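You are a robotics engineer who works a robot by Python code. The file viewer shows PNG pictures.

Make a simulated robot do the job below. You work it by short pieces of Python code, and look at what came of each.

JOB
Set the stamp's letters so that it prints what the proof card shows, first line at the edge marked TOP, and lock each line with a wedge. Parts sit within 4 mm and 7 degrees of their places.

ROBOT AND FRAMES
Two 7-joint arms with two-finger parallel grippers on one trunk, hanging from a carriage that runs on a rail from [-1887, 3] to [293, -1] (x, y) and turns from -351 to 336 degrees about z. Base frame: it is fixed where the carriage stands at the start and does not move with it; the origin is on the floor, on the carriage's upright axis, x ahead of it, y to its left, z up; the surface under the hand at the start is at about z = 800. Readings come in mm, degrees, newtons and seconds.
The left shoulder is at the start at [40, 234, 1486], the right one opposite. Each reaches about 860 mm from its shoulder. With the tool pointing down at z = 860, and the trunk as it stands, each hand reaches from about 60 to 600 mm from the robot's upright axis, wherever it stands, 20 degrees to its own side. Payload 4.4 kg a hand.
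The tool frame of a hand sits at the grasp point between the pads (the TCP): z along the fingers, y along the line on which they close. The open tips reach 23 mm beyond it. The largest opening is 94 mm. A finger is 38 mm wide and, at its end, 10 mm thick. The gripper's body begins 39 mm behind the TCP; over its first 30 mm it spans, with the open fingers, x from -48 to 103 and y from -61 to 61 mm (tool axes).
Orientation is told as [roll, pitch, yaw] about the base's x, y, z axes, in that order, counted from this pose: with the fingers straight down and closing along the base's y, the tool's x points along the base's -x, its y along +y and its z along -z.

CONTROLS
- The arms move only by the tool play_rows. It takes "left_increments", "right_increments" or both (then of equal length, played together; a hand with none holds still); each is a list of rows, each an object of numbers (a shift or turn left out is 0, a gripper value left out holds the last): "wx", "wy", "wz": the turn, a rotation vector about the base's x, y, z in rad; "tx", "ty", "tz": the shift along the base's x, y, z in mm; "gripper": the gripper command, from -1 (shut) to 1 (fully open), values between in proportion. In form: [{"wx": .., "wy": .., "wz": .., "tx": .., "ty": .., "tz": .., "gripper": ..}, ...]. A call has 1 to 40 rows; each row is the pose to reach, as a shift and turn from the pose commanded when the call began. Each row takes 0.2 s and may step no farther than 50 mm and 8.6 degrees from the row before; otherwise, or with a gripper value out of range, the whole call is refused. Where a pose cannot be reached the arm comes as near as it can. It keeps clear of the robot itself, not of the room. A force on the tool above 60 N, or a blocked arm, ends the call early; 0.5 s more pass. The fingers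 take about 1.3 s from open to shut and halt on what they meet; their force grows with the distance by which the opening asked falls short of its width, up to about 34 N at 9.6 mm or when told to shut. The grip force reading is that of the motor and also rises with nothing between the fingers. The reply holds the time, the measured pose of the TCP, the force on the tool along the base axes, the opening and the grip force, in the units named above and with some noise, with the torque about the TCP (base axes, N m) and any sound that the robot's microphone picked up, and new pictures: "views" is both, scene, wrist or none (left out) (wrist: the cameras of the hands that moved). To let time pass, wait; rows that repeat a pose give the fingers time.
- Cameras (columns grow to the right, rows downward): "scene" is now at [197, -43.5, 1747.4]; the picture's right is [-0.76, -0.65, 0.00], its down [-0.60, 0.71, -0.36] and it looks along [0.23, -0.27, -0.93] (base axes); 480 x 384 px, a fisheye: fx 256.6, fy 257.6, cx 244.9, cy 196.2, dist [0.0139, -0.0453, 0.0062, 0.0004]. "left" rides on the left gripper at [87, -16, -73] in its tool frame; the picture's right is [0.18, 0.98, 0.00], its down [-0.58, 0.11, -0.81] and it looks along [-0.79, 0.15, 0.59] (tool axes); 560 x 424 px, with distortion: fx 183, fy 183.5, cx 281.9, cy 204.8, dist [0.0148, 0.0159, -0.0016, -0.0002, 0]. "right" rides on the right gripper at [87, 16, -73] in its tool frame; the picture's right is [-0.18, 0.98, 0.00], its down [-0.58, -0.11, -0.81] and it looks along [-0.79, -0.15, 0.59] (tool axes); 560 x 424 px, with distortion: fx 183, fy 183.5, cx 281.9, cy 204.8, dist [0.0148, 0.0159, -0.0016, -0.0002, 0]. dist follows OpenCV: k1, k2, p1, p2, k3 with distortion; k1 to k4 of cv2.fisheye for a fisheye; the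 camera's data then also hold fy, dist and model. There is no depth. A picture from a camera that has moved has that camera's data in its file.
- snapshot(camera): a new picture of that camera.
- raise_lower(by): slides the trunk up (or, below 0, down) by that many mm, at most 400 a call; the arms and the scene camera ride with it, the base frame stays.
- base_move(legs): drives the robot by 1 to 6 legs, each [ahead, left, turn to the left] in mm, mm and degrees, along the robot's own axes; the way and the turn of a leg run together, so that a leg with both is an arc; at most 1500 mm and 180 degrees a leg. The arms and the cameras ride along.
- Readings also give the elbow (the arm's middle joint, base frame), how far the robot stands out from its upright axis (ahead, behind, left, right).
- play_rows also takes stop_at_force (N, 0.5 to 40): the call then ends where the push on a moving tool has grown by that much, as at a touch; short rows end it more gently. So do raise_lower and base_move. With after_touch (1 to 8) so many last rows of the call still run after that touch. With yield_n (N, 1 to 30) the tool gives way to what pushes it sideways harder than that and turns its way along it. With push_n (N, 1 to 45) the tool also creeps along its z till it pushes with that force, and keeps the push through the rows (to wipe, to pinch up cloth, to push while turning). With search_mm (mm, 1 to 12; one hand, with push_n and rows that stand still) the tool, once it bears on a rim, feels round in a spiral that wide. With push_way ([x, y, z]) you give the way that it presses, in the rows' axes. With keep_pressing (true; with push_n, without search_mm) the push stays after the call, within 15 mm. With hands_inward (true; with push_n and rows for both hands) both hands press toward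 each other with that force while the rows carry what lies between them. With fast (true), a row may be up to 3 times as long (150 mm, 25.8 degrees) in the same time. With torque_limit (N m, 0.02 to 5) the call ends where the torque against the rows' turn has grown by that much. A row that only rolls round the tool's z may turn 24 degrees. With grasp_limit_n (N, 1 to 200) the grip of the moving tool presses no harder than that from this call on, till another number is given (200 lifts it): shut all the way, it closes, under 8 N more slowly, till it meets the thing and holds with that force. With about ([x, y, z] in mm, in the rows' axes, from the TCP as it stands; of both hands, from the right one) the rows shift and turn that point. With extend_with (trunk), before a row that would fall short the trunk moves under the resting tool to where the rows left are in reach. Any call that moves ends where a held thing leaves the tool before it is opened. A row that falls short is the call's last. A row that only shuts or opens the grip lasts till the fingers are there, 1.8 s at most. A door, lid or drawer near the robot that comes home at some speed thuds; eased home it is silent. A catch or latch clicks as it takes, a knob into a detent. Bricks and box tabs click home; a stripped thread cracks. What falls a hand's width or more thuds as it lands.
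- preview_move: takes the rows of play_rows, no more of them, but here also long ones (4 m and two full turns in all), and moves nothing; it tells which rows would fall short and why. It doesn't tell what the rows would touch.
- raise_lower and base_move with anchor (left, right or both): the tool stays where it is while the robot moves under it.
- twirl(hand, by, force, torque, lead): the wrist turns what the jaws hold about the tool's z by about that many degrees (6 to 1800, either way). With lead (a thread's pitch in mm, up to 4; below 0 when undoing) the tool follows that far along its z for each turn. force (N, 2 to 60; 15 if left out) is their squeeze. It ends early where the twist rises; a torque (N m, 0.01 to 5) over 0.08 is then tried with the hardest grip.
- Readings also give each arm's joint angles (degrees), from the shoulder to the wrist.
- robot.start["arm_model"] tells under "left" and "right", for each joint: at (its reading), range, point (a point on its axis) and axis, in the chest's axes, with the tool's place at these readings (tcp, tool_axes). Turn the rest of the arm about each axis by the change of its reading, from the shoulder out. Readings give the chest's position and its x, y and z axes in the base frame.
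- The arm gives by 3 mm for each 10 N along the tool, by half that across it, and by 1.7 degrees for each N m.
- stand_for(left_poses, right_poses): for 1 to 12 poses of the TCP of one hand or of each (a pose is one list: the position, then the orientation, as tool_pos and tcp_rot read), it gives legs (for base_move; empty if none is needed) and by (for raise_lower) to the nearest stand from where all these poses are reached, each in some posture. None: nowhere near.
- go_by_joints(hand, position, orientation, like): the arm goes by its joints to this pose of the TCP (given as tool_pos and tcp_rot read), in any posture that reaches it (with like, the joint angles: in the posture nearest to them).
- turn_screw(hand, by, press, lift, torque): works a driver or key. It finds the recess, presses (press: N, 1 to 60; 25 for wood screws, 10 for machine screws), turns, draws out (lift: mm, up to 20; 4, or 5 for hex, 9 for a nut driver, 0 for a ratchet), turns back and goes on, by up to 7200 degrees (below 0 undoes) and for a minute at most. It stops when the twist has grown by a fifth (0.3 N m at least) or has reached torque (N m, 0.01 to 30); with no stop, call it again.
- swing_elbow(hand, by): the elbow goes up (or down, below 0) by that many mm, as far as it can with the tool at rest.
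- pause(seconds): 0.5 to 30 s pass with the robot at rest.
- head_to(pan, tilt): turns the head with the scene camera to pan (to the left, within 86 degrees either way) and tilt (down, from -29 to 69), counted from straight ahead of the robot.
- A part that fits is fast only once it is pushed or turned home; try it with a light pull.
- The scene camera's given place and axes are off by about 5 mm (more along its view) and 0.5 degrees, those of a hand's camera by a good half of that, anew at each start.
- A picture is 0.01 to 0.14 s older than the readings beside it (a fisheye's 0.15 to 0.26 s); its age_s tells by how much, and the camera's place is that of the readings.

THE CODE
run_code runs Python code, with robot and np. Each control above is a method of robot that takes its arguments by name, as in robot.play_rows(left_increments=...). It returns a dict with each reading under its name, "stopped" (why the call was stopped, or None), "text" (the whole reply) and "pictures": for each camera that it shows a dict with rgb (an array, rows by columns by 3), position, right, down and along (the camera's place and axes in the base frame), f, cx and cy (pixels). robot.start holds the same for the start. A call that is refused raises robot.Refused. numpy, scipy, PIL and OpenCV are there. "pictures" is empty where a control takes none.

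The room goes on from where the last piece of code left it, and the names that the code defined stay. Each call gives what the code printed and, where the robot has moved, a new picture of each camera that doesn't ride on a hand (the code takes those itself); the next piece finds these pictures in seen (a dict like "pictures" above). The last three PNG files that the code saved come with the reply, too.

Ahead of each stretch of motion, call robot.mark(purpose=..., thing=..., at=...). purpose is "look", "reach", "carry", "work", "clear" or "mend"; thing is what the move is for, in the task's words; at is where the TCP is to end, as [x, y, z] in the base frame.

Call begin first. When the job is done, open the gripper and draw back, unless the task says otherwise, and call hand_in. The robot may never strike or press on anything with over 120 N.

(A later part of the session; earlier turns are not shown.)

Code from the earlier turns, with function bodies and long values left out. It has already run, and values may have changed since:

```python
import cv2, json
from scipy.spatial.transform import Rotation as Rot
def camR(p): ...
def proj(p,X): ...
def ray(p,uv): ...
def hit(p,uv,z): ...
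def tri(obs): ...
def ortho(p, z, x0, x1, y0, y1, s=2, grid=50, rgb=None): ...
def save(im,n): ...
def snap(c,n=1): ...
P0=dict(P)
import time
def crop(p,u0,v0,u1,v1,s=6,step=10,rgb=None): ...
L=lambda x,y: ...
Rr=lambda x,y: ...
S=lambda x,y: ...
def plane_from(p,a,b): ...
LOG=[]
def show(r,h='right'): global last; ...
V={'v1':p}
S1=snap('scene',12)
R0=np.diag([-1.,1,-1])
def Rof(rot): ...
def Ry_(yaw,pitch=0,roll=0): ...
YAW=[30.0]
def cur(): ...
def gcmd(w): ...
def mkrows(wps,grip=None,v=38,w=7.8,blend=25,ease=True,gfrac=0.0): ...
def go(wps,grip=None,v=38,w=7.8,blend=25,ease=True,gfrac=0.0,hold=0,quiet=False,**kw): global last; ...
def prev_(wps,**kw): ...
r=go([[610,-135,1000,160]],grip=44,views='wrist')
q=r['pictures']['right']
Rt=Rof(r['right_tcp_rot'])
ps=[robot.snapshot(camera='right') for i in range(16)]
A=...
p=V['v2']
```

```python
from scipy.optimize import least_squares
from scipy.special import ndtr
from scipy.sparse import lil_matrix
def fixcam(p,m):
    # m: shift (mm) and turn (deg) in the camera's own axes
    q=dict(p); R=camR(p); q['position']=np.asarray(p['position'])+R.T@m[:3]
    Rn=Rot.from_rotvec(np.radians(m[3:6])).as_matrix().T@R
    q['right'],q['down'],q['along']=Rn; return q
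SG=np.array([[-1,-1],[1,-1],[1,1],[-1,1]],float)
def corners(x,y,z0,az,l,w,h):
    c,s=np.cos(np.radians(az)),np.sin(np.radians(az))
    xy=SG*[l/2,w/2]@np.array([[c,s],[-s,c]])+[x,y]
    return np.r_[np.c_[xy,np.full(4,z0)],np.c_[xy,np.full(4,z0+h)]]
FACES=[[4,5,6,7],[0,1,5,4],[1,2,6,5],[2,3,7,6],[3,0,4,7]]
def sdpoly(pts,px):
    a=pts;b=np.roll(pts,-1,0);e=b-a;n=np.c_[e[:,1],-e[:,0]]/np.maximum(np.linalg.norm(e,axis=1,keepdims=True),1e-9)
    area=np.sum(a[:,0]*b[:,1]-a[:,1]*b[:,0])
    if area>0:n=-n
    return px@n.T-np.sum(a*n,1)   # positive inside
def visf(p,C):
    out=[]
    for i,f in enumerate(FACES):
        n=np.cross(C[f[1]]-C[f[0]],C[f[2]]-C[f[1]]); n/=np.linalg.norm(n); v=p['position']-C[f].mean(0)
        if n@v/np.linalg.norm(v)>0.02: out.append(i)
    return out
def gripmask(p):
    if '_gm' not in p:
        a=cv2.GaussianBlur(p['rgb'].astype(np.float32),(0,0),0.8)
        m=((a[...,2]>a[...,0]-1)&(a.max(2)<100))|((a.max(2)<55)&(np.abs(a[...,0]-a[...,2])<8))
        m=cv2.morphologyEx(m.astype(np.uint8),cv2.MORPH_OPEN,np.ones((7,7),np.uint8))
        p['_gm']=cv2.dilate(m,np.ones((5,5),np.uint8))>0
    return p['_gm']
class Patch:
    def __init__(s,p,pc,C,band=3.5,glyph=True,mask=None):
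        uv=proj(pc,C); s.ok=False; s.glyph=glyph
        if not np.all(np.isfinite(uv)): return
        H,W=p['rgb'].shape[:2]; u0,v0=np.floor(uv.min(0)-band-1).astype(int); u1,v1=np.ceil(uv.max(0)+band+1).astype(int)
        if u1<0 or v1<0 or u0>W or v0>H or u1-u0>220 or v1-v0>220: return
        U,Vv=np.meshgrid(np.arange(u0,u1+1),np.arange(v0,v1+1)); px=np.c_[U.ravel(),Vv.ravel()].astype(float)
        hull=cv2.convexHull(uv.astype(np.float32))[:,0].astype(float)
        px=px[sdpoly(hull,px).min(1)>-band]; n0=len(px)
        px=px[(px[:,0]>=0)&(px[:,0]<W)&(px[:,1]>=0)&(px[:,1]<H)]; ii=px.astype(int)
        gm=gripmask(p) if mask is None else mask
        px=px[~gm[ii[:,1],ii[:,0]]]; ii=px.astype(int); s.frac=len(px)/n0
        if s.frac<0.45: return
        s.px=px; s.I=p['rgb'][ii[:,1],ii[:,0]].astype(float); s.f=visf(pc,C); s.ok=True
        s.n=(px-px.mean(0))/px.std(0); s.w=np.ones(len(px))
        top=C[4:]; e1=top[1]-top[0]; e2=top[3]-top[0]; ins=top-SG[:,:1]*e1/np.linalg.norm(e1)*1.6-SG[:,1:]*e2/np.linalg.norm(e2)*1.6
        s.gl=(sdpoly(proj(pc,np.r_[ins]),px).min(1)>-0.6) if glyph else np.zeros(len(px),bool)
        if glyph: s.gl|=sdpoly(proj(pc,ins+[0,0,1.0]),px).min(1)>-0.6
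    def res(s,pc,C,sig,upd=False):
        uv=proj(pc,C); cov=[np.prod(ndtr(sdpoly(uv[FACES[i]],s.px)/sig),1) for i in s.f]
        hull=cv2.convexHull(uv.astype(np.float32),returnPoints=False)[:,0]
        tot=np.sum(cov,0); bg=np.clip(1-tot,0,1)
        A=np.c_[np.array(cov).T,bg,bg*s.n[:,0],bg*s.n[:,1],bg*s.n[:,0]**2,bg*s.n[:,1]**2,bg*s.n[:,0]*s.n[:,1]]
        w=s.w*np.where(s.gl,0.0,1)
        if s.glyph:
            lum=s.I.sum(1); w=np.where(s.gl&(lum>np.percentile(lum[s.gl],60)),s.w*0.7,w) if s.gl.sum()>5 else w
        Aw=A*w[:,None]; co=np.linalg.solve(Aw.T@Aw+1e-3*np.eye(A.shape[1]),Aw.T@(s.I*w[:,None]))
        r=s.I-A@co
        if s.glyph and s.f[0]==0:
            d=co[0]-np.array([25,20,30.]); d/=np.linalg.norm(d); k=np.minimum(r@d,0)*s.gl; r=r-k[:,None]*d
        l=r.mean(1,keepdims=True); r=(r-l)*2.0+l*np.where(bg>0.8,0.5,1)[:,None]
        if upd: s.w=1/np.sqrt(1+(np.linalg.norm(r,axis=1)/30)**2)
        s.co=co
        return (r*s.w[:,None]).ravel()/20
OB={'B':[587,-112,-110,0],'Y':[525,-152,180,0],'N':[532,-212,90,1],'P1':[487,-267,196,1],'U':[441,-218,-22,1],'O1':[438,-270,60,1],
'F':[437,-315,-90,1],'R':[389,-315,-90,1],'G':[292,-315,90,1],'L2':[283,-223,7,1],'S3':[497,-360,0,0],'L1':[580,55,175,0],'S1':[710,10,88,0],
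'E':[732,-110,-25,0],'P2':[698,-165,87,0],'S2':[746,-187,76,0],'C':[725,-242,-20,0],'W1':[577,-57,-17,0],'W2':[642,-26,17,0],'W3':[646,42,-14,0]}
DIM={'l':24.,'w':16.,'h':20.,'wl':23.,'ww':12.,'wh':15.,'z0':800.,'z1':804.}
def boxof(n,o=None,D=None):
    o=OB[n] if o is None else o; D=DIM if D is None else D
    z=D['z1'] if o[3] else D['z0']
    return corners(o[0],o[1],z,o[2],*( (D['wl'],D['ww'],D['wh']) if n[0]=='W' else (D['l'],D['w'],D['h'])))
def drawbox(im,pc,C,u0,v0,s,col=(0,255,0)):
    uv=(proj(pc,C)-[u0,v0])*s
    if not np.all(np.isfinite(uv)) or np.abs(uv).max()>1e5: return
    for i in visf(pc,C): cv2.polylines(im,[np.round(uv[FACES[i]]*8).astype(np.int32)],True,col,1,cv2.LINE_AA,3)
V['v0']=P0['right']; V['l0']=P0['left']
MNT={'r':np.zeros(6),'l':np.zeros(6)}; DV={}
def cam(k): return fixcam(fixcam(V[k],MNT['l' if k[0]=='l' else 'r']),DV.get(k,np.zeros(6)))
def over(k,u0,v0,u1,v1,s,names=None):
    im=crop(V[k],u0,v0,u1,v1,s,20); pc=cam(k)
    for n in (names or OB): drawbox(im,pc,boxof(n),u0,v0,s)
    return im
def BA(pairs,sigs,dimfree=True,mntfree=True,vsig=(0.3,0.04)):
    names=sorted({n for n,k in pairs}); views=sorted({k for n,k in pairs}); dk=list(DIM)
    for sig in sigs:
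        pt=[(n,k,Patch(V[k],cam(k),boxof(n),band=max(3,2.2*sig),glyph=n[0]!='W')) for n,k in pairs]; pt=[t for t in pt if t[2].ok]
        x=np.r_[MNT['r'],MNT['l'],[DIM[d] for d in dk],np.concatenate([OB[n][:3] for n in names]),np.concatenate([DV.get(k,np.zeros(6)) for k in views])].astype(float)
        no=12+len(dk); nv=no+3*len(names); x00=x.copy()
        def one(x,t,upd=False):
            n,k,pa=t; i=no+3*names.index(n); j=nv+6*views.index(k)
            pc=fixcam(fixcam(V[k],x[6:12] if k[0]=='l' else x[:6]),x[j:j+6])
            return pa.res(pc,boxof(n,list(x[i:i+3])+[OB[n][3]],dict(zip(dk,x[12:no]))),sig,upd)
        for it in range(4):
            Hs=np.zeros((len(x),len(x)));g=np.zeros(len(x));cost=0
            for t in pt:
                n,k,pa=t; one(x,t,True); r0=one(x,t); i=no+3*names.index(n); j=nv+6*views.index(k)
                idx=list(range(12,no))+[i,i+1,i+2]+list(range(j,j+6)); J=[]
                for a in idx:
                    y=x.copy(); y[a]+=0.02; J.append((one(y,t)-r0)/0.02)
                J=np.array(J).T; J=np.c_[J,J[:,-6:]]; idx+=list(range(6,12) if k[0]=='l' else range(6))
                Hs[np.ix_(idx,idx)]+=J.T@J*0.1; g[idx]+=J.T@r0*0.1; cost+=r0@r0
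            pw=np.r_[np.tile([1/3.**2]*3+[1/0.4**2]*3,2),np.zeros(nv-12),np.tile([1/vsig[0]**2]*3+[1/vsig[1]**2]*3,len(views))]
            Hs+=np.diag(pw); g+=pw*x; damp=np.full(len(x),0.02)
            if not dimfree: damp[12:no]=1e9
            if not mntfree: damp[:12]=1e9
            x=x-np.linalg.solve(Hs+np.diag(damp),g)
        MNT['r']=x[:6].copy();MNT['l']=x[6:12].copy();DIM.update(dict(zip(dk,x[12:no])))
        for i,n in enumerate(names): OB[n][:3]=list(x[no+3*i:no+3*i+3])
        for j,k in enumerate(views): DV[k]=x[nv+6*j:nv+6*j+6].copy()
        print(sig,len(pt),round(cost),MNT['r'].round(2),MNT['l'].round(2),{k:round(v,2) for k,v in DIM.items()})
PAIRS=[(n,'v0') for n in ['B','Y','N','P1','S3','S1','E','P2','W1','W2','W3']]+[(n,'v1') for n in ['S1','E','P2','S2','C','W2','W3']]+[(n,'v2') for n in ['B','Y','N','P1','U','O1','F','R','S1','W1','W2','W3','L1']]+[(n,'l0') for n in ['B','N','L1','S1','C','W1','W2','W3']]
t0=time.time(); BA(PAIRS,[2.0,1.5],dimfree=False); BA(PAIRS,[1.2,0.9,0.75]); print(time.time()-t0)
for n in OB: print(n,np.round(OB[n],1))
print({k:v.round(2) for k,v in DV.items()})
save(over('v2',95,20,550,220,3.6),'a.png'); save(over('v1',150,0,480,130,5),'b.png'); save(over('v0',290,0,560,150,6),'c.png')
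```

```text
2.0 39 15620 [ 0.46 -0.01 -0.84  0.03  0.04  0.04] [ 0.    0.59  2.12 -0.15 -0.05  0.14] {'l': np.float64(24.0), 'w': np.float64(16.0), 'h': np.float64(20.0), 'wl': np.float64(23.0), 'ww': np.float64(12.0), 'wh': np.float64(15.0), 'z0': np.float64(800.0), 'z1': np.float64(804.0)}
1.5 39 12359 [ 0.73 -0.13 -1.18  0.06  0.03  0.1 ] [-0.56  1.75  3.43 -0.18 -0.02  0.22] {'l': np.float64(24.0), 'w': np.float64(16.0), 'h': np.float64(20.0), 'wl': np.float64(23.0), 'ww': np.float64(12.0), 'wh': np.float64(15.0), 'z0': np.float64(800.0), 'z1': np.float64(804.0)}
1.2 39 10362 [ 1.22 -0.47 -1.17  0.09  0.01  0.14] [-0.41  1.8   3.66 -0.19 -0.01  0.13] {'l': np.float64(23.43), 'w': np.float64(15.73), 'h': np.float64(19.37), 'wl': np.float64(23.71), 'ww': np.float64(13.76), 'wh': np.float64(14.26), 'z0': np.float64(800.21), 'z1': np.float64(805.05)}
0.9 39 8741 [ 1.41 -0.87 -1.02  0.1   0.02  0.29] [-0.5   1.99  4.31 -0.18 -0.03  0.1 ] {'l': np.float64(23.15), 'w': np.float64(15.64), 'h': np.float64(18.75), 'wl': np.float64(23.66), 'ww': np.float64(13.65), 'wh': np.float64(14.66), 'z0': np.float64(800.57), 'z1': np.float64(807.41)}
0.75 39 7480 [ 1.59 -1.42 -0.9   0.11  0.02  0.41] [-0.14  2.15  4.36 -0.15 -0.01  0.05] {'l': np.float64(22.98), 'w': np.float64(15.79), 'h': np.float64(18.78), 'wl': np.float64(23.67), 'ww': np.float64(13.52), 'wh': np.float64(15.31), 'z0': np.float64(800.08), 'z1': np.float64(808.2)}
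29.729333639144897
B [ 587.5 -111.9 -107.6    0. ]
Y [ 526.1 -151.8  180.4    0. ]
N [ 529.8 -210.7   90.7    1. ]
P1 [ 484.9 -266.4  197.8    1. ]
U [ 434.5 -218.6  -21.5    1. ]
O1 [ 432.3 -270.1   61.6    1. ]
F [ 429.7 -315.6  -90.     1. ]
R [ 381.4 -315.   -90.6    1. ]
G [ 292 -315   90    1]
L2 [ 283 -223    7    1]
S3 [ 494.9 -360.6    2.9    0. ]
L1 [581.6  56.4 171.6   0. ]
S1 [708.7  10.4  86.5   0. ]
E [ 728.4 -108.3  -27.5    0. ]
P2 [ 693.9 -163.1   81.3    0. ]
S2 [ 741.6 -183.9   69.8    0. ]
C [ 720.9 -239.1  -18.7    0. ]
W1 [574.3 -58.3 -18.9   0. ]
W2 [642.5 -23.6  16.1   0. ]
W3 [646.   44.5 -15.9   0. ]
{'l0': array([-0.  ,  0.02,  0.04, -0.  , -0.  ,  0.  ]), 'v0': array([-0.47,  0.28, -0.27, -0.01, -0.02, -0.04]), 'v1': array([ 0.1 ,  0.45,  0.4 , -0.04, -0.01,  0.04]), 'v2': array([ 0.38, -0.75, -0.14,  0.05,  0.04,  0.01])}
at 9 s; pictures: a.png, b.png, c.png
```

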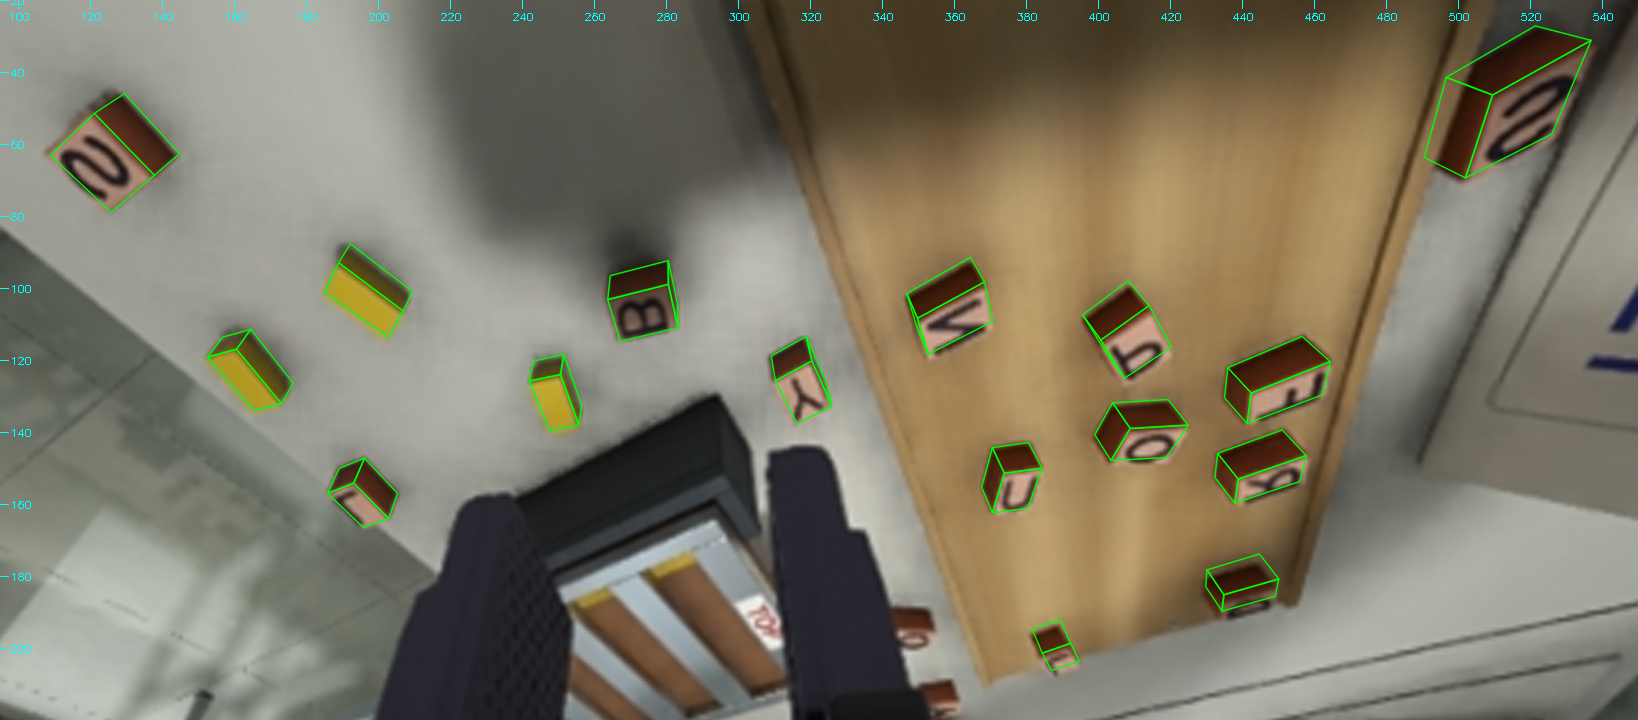

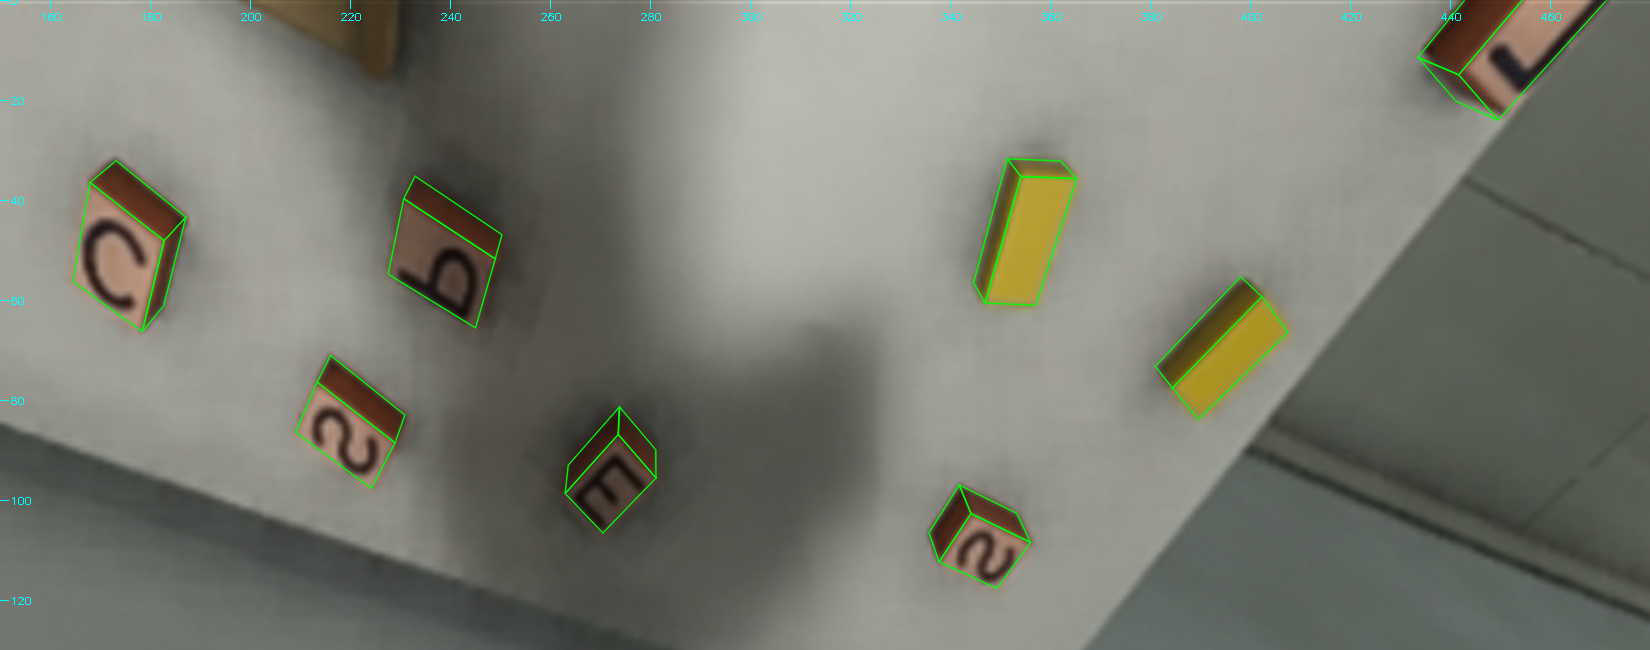

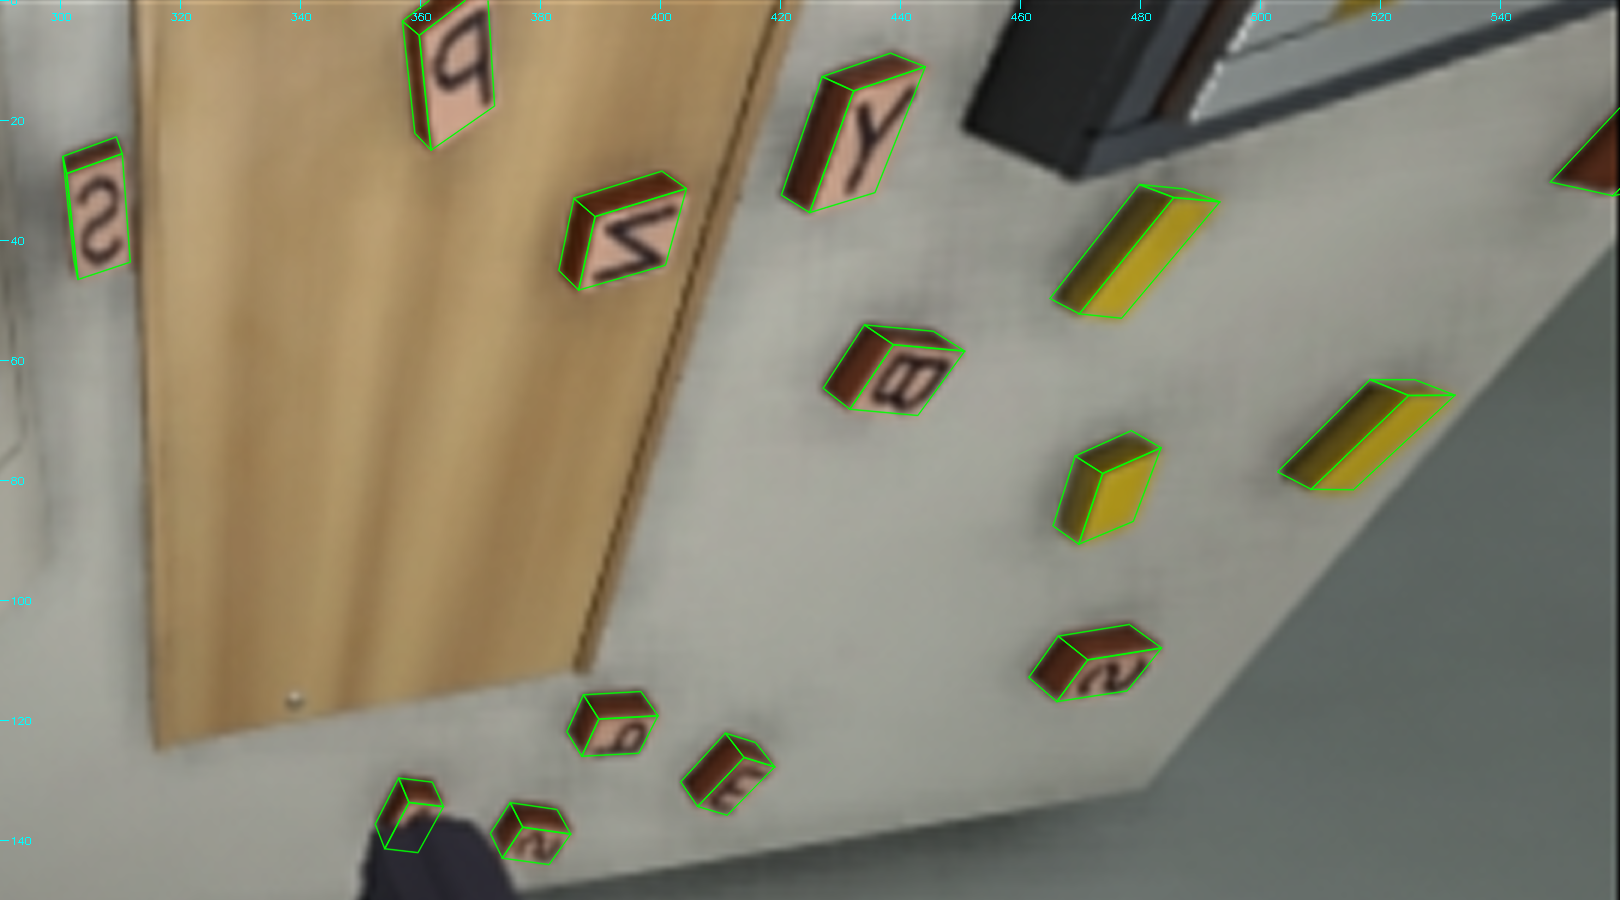

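```python
BA(PAIRS,[0.75,0.7,0.65,0.65,0.65])
print({k:v.round(2) for k,v in DV.items()})
A2=lambda x,y:(cam('v2'),np.array([95+x/6.5,30+y/6.5])); A0=lambda x,y:(cam('v0'),np.array([280+x/6,y/6])); AL=lambda x,y:(cam('l0'),np.array([90+x/6,y/6]))
for n,o in {
 'white corner':[A2(1287,872),A0(1253,122),AL(481,466)],
 'holder top corner':[A2(1305,790),A0(1137,182),AL(476,474)],
 'holder bottom corner':[A2(1296,646),A0(1022,127)],
 'row1 corner -y':[A2(1253,928),AL(544,440)],
 'row1 corner +y':[A2(1155,970),AL(638,459)],
 'row2 corner -y':[A2(1102,994),AL(703,472)],
 'row1 yellow -y':[A2(1260,950),AL(535,366)],
 }.items():
    X,e=tri(o); print(n,X.round(1),e)
# tool frame from the nominal mount
CP=np.array([87.2,16.3,-73.2]); CR=np.array([[-0.184,0.983,0],[-0.582,-0.109,-0.806],[-0.792,-0.148,0.592]]); u,s_,vt=np.linalg.svd(CR); CR=u@vt
def toolpose(p):
    Rt=camR(p).T@CR; return p['position']-Rt@CP,Rt
for k in ['v0','v1','v2']:
    t,Rt=toolpose(V[k]); print(k,t.round(2),Rot.from_matrix(Rt@R0).as_euler('xyz',degrees=True).round(2))
def toolcam(p=None):
    q=dict(V['v0'] if p is None else p); q['position']=CP.copy(); q['right'],q['down'],q['along']=CR; return fixcam(q,MNT['r'])
tc=toolcam()
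def hitp(p,uv,ax,val):
    d=ray(p,uv); o=np.asarray(p['position']); return o+d*((val-o[ax])/d[:,ax:ax+1])
save(crop(V['v1'],120,120,440,320,5,10),'a.png'); save(crop(V['v2'],120,120,440,320,5,10),'b.png')
save(crop(seen['scene'],235,70,315,165,12,10),'c.png')
```

```text
0.75 39 6496 [ 1.76 -2.33 -0.21  0.12  0.05  0.46] [-0.11  2.2   4.16 -0.1   0.03  0.05] {'l': np.float64(23.18), 'w': np.float64(15.98), 'h': np.float64(18.7), 'wl': np.float64(23.73), 'ww': np.float64(13.57), 'wh': np.float64(15.17), 'z0': np.float64(799.45), 'z1': np.float64(808.74)}
0.7 39 6367 [ 1.8  -2.43 -0.09  0.14  0.05  0.49] [ 0.06  2.26  4.01 -0.07  0.04  0.03] {'l': np.float64(23.27), 'w': np.float64(16.0), 'h': np.float64(18.91), 'wl': np.float64(23.73), 'ww': np.float64(13.51), 'wh': np.float64(15.32), 'z0': np.float64(799.22), 'z1': np.float64(809.02)}
0.65 39 6369 [ 1.8  -2.51  0.11  0.16  0.06  0.5 ] [ 0.05  2.33  4.09 -0.05  0.05  0.03] {'l': np.float64(23.27), 'w': np.float64(16.06), 'h': np.float64(18.89), 'wl': np.float64(23.7), 'ww': np.float64(13.47), 'wh': np.float64(15.31), 'z0': np.float64(799.17), 'z1': np.float64(809.13)}
0.65 39 6353 [ 1.75 -2.58  0.33  0.17  0.08  0.51] [ 0.28  2.29  4.1  -0.03  0.06 -0.01] {'l': np.float64(23.32), 'w': np.float64(16.05), 'h': np.float64(18.87), 'wl': np.float64(23.69), 'ww': np.float64(13.49), 'wh': np.float64(15.3), 'z0': np.float64(799.09), 'z1': np.float64(809.12)}
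0.65 39 6355 [ 1.74 -2.58  0.51  0.2   0.1   0.51] [ 0.29  2.42  4.36  0.02  0.06 -0.02] {'l': np.float64(23.3), 'w': np.float64(16.05), 'h': np.float64(18.89), 'wl': np.float64(23.67), 'ww': np.float64(13.48), 'wh': np.float64(15.32), 'z0': np.float64(798.97), 'z1': np.float64(809.08)}
{'l0': array([ 0.  ,  0.02,  0.04,  0.  ,  0.  , -0.  ]), 'v0': array([-0.25, -0.19, -0.12,  0.03, -0.05, -0.02]), 'v1': array([ 0.25,  0.31,  0.33, -0.03,  0.01,  0.04]), 'v2': array([ 0.02, -0.14, -0.2 ,  0.01,  0.04, -0.02])}
white corner [ 526.6 -108.2  870.8] [array([0.7, 0.4]), array([-0.8,  1. ]), array([0.8, 0.1])]
holder top corner [ 535.2 -117.2  857.4] [array([0.3, 0. ]), array([-0. ,  0.2]), array([ 0.2, -0. ])]
holder bottom corner [ 534.  -116.8  800.6] [array([-0. ,  0.1]), array([-0.1,  0.1])]
row1 corner -y [516.4 -91.7 869.2] [array([-0.7, -0.1]), array([-0.7, -0.5])]
row1 corner +y [516.2 -65.6 869.4] [array([-0., -0.]), array([-0., -0.])]
row2 corner -y [515.6 -48.7 868.6] [array([-0.5, -0. ]), array([-0.5, -0.4])]
row1 yellow -y [502.6 -89.2 863.5] [array([1.1, 0.1]), array([1.1, 0.9])]
v0 [ 485.88 -405.44 1179.31] [-0.1   0.01 -0.01]
v1 [ 688.14 -109.59 1041.19] [-0.06 -0.05 30.04]
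v2 [ 610.9  -135.23 1000.83] [-1.1000e-01 -1.9000e-01  1.6007e+02]
at 9 s; pictures: a.png, b.png, c.png
```

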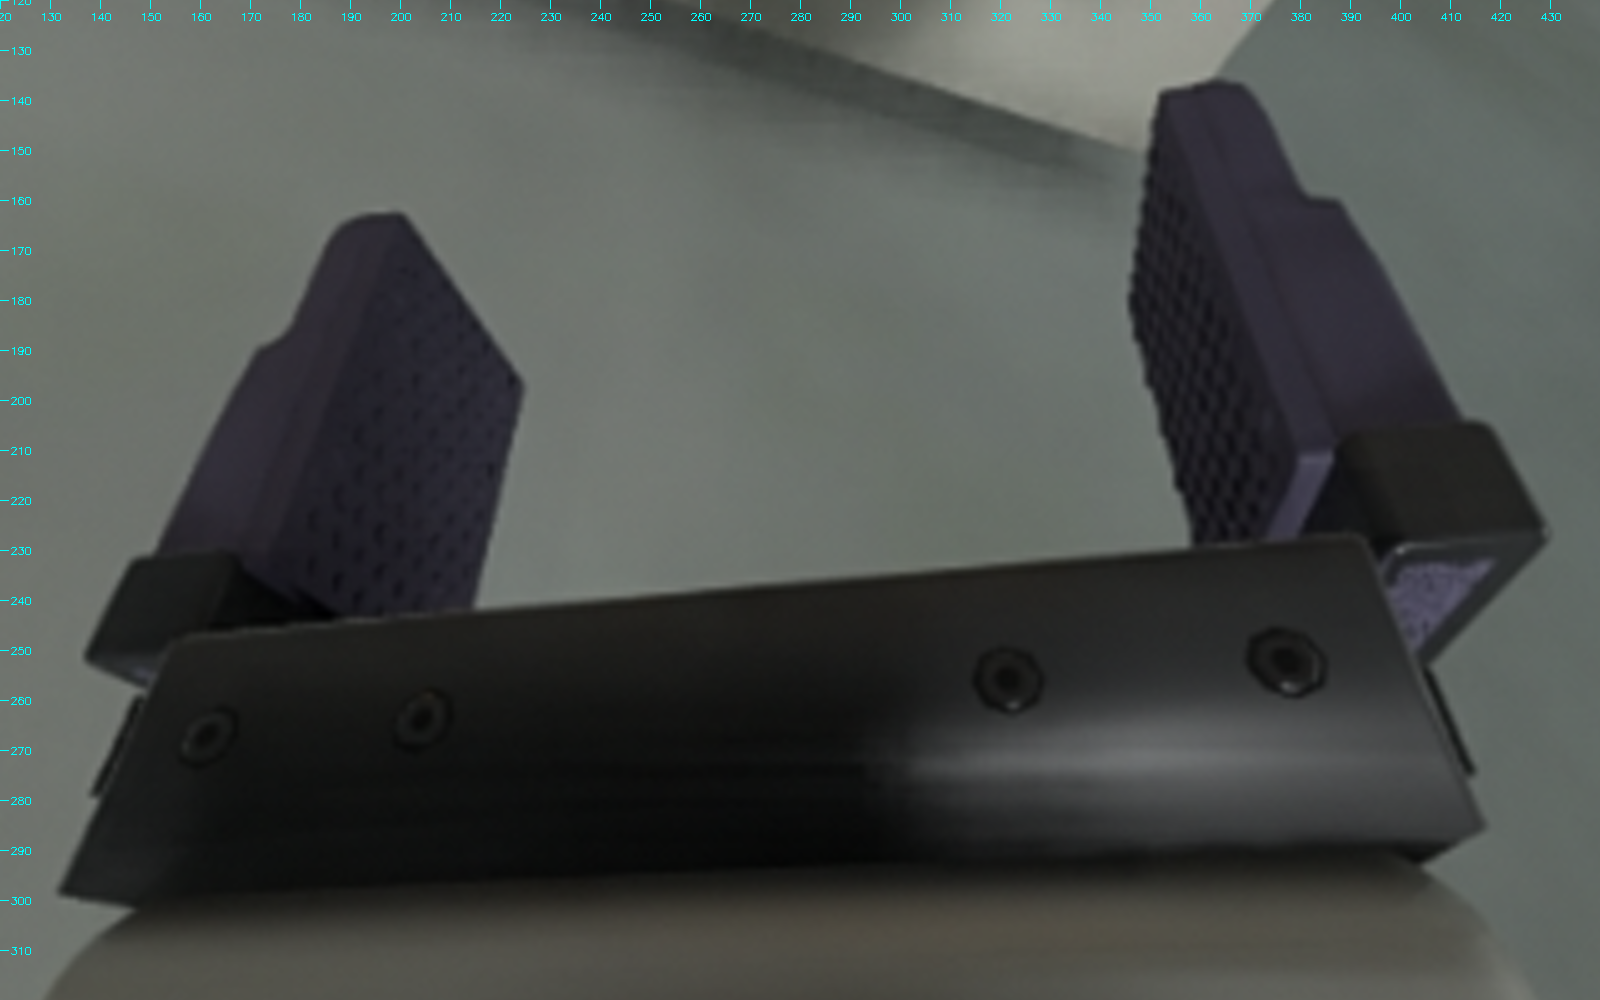

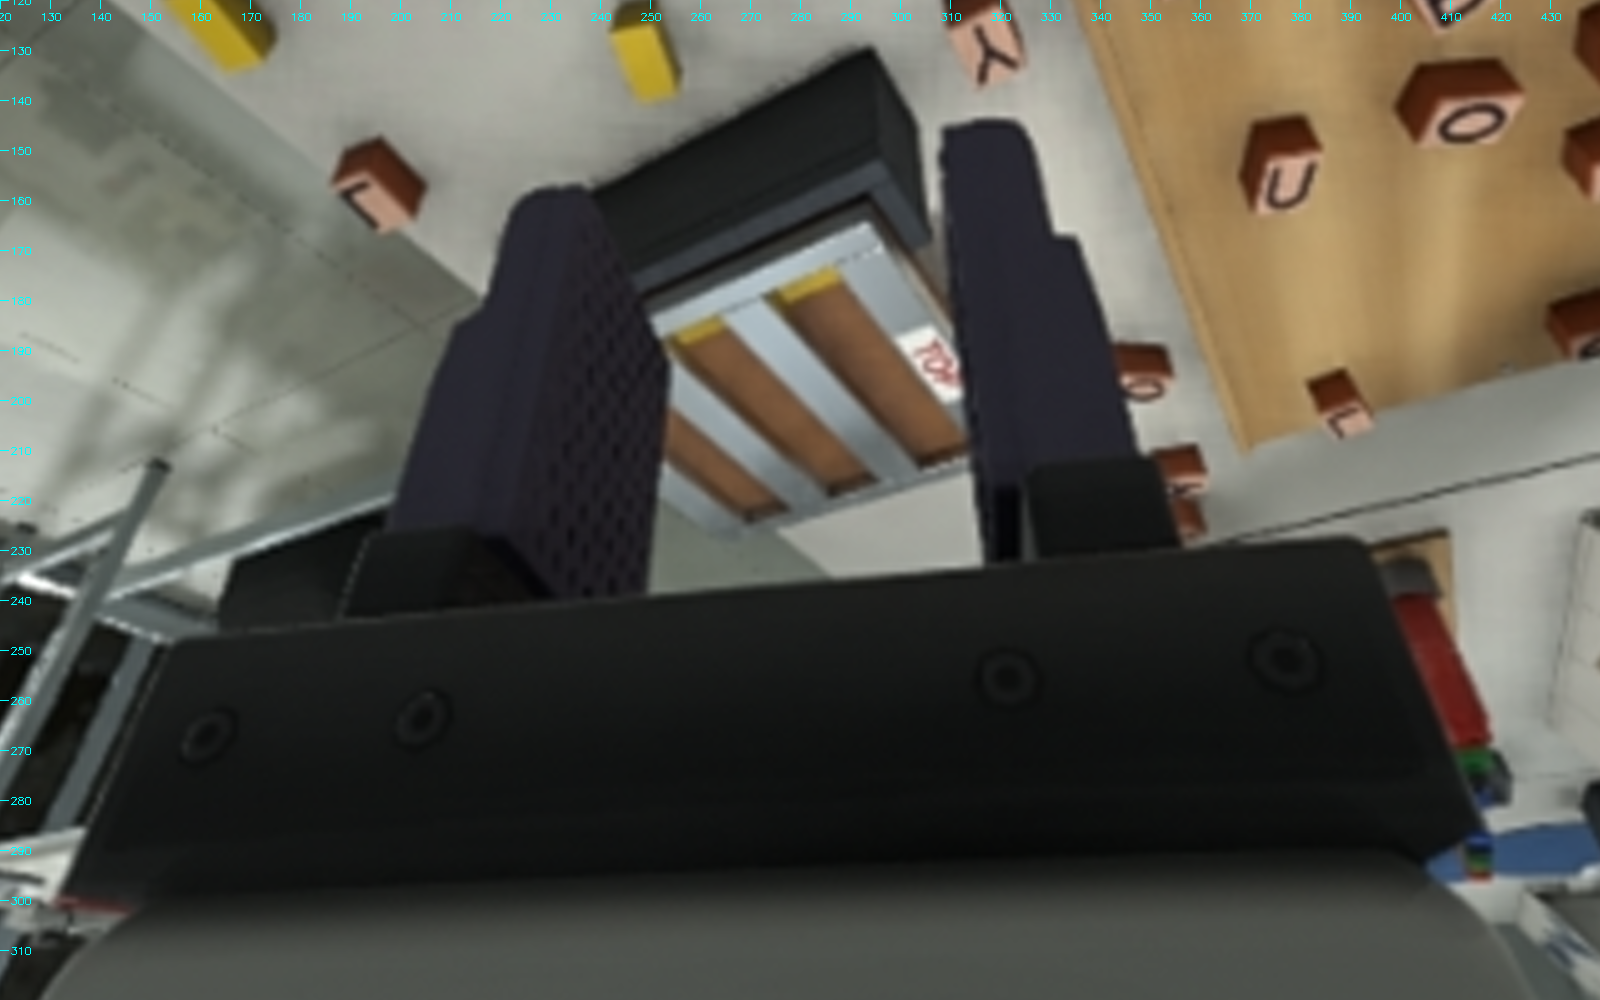

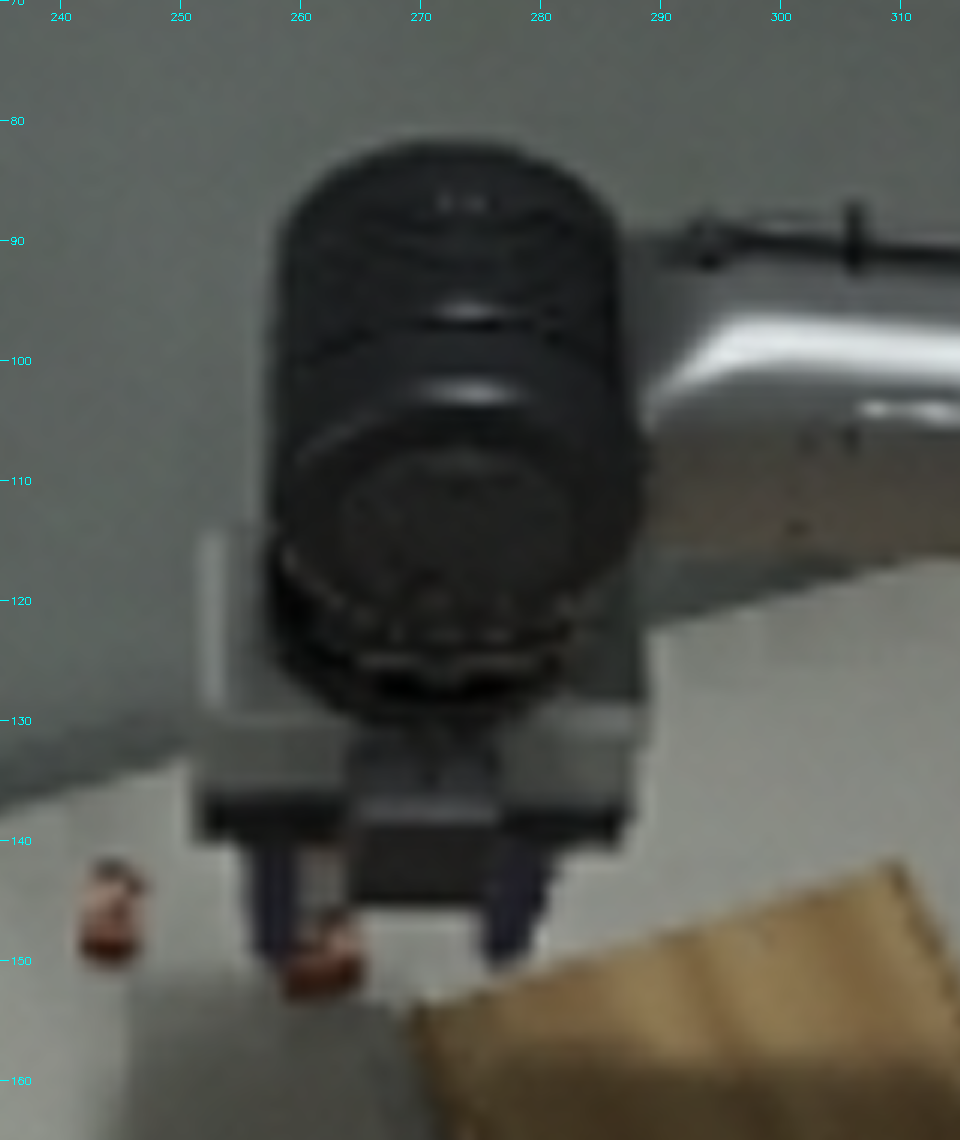

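```python
tc=toolcam(); print(tc['position'])
for uv,y in [((200.3,162.6),-47.1),((224.8,197.0),-47.1),((352.2,138.3),47.1),((346,180.5),47.1),((238.5,157.5),-21.8),((254,193),-21.8),((308.3,145.5),21.8)]:
    print(uv,hitp(tc,uv,2,23).round(1),hitp(tc,uv,1,y).round(1))
print('finger near face x=19:')
for uv in [(371,139),(381,159),(388,160),(412,203),(418,205),(430,227),(380,211),(186,167),(177,187),(172,189),(151,231),(146,232),(137,251)]:
    print(uv,hitp(tc,uv,0,19).round(1))
print('body')
for uv in [(155,247),(392,227),(132,298),(417,286)]:
    print(uv,[hitp(tc,uv,0,x).round(1) for x in (25,28,31)])
print('box',[hitp(tc,uv,2,-39).round(1) for uv in [(167,232),(195,219.5)]])
# scene-camera outline
sc=seen['scene']; t,Rt=toolpose(V['v2'])
im=crop(sc,235,70,315,165,12,10)
def tbox(x0,x1,y0,y1,z0,z1): 
    C=np.array([[x,y,z] for z in (z1,z0) for x,y in ((x0,y0),(x0,y1),(x1,y1),(x1,y0))],float); return C@Rt.T+t
for b in [(-28,28,-48,48,-90,-39),(-48,-28,-16,16,-69,-39),(-19,19,22,32,-23,23),(-19,19,-32,-22,-23,23)]:
    drawbox(im,sc,tbox(*b),235,70,12)
save(im,'c.png')
```

```text
[ 87.98020421  18.2148417  -70.81546909]
(200.3, 162.6) [[ 19.1 -48.3  23. ]] [[ 20.4 -47.1  21.3]]
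(224.8, 197.0) [[-17.1 -48.2  23. ]] [[-15.4 -47.1  21.4]]
(352.2, 138.3) [[18.5 47.1 23. ]] [[18.5 47.1 22.9]]
(346, 180.5) [[-16.7  46.8  23. ]] [[-17.9  47.1  24. ]]
(238.5, 157.5) [[ 18.3 -22.4  23. ]] [[ 19.4 -21.8  21.5]]
(254, 193) [[-16.9 -23.5  23. ]] [[-12.6 -21.8  19.1]]
(308.3, 145.5) [[18.7 21.9 23. ]] [[20.  21.8 21.2]]
finger near face x=19:
(371, 139) [[19.  56.1 18.9]]
(381, 159) [[19.  56.2  2. ]]
(388, 160) [[19.  58.9  0.6]]
(412, 203) [[ 19.   59.3 -26. ]]
(418, 205) [[ 19.   60.9 -27.2]]
(430, 227) [[ 19.   60.7 -37.2]]
(380, 211) [[ 19.   46.5 -28.2]]
(186, 167) [[ 19.  -57.9  20.9]]
(177, 187) [[ 19.  -58.    3.5]]
(172, 189) [[ 19.  -60.9   2.4]]
(151, 231) [[ 19.  -61.6 -25.5]]
(146, 232) [[ 19.  -64.3 -25.7]]
(137, 251) [[ 19.  -64.  -35.7]]
body
(155, 247) [array([[ 25. , -48.8, -37.8]]), array([[ 28. , -45.7, -39.3]]), array([[ 31. , -42.5, -40.9]])]
(392, 227) [array([[ 25. ,  45.8, -38.9]]), array([[ 28. ,  44.5, -40.4]]), array([[ 31. ,  43.2, -41.9]])]
(132, 298) [array([[ 25. , -48.8, -57.2]]), array([[ 28. , -45.6, -57.8]]), array([[ 31. , -42.4, -58.5]])]
(417, 286) [array([[ 25. ,  45.7, -58.1]]), array([[ 28. ,  44.4, -58.7]]), array([[ 31. ,  43.1, -59.3]])]
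box [array([[ 37.8, -33. , -39. ]]), array([[ 43.4, -18.7, -39. ]])]
at 9 s; pictures: c.png
```

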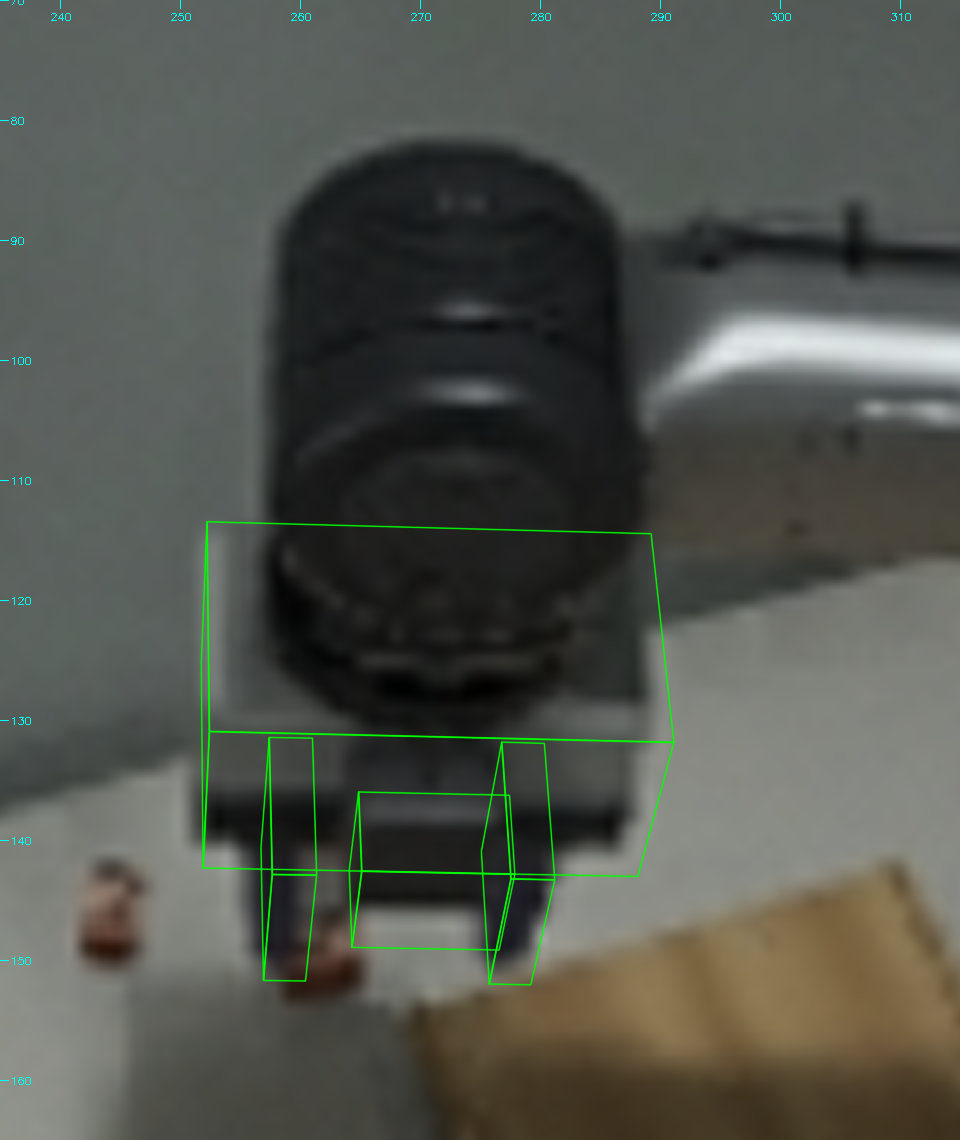

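```python
NV=[3]
def view(n=3):
    k='v%d'%NV[0]; NV[0]+=1; V[k]=snap('right',n); V[k]['w']=last['right_grip_width']; return k
TP={}
def cur():
    # TCP from the (noise-free) pose of the hand camera
    p=robot.snapshot(camera='right')['pictures']['right']; t,Rt=toolpose(p)
    e=Rot.from_matrix(Rt@R0).as_euler('xyz',degrees=True)
    e[2]=e[2]+360*round((YAW[0]-e[2])/360); YAW[0]=e[2]
    return np.r_[t,e[2],e[1],e[0]]
TIP=22.5; FY=-0.5
def grasp_pose(n,psi,offx,tipup=10,pitch=0,roll=0):
    o=OB[n]; z=(DIM['z1'] if o[3] else DIM['z0'])+tipup
    R=Ry_(psi,pitch,roll); return np.r_[np.array([o[0],o[1],z])-R@np.array([offx,FY,TIP]),psi,pitch,roll]
g=grasp_pose('B',OB['B'][2]+270,-11.5); print(g)
robot.mark(purpose='reach',thing='letter B',at=list(g[:3]))
r=go([g+[0,0,55,0,0,0]],grip=40); print(cur().round(2))
k=view(); save(over(k,100,0,500,250,4),'a.png'); save(crop(V[k],180,80,380,250,8,10),'b.png')
```

```text
[ 597.62055857 -115.44644056  831.47175487  161.96417329    0.
    0.        ]
t 10.6 stop None | pos [596.4, -114.7, 885.2] rot [0.1, 0.1, 161.8] F [-0.1, 0.5, -0.2] w 39.5 g 0.0
   q [18.8, 55.6, -46.0, 102.6, 52.2, -77.7, -95.5] elbow [447.6, -393.4, 1134.2] out [495.0, 94.0, 406.0, 614.0] []
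[ 5.9867e+02 -1.1630e+02  8.8585e+02  1.6171e+02  2.2000e-01  5.0000e-02]
at 11 s; pictures: scene, a.png, b.png
```

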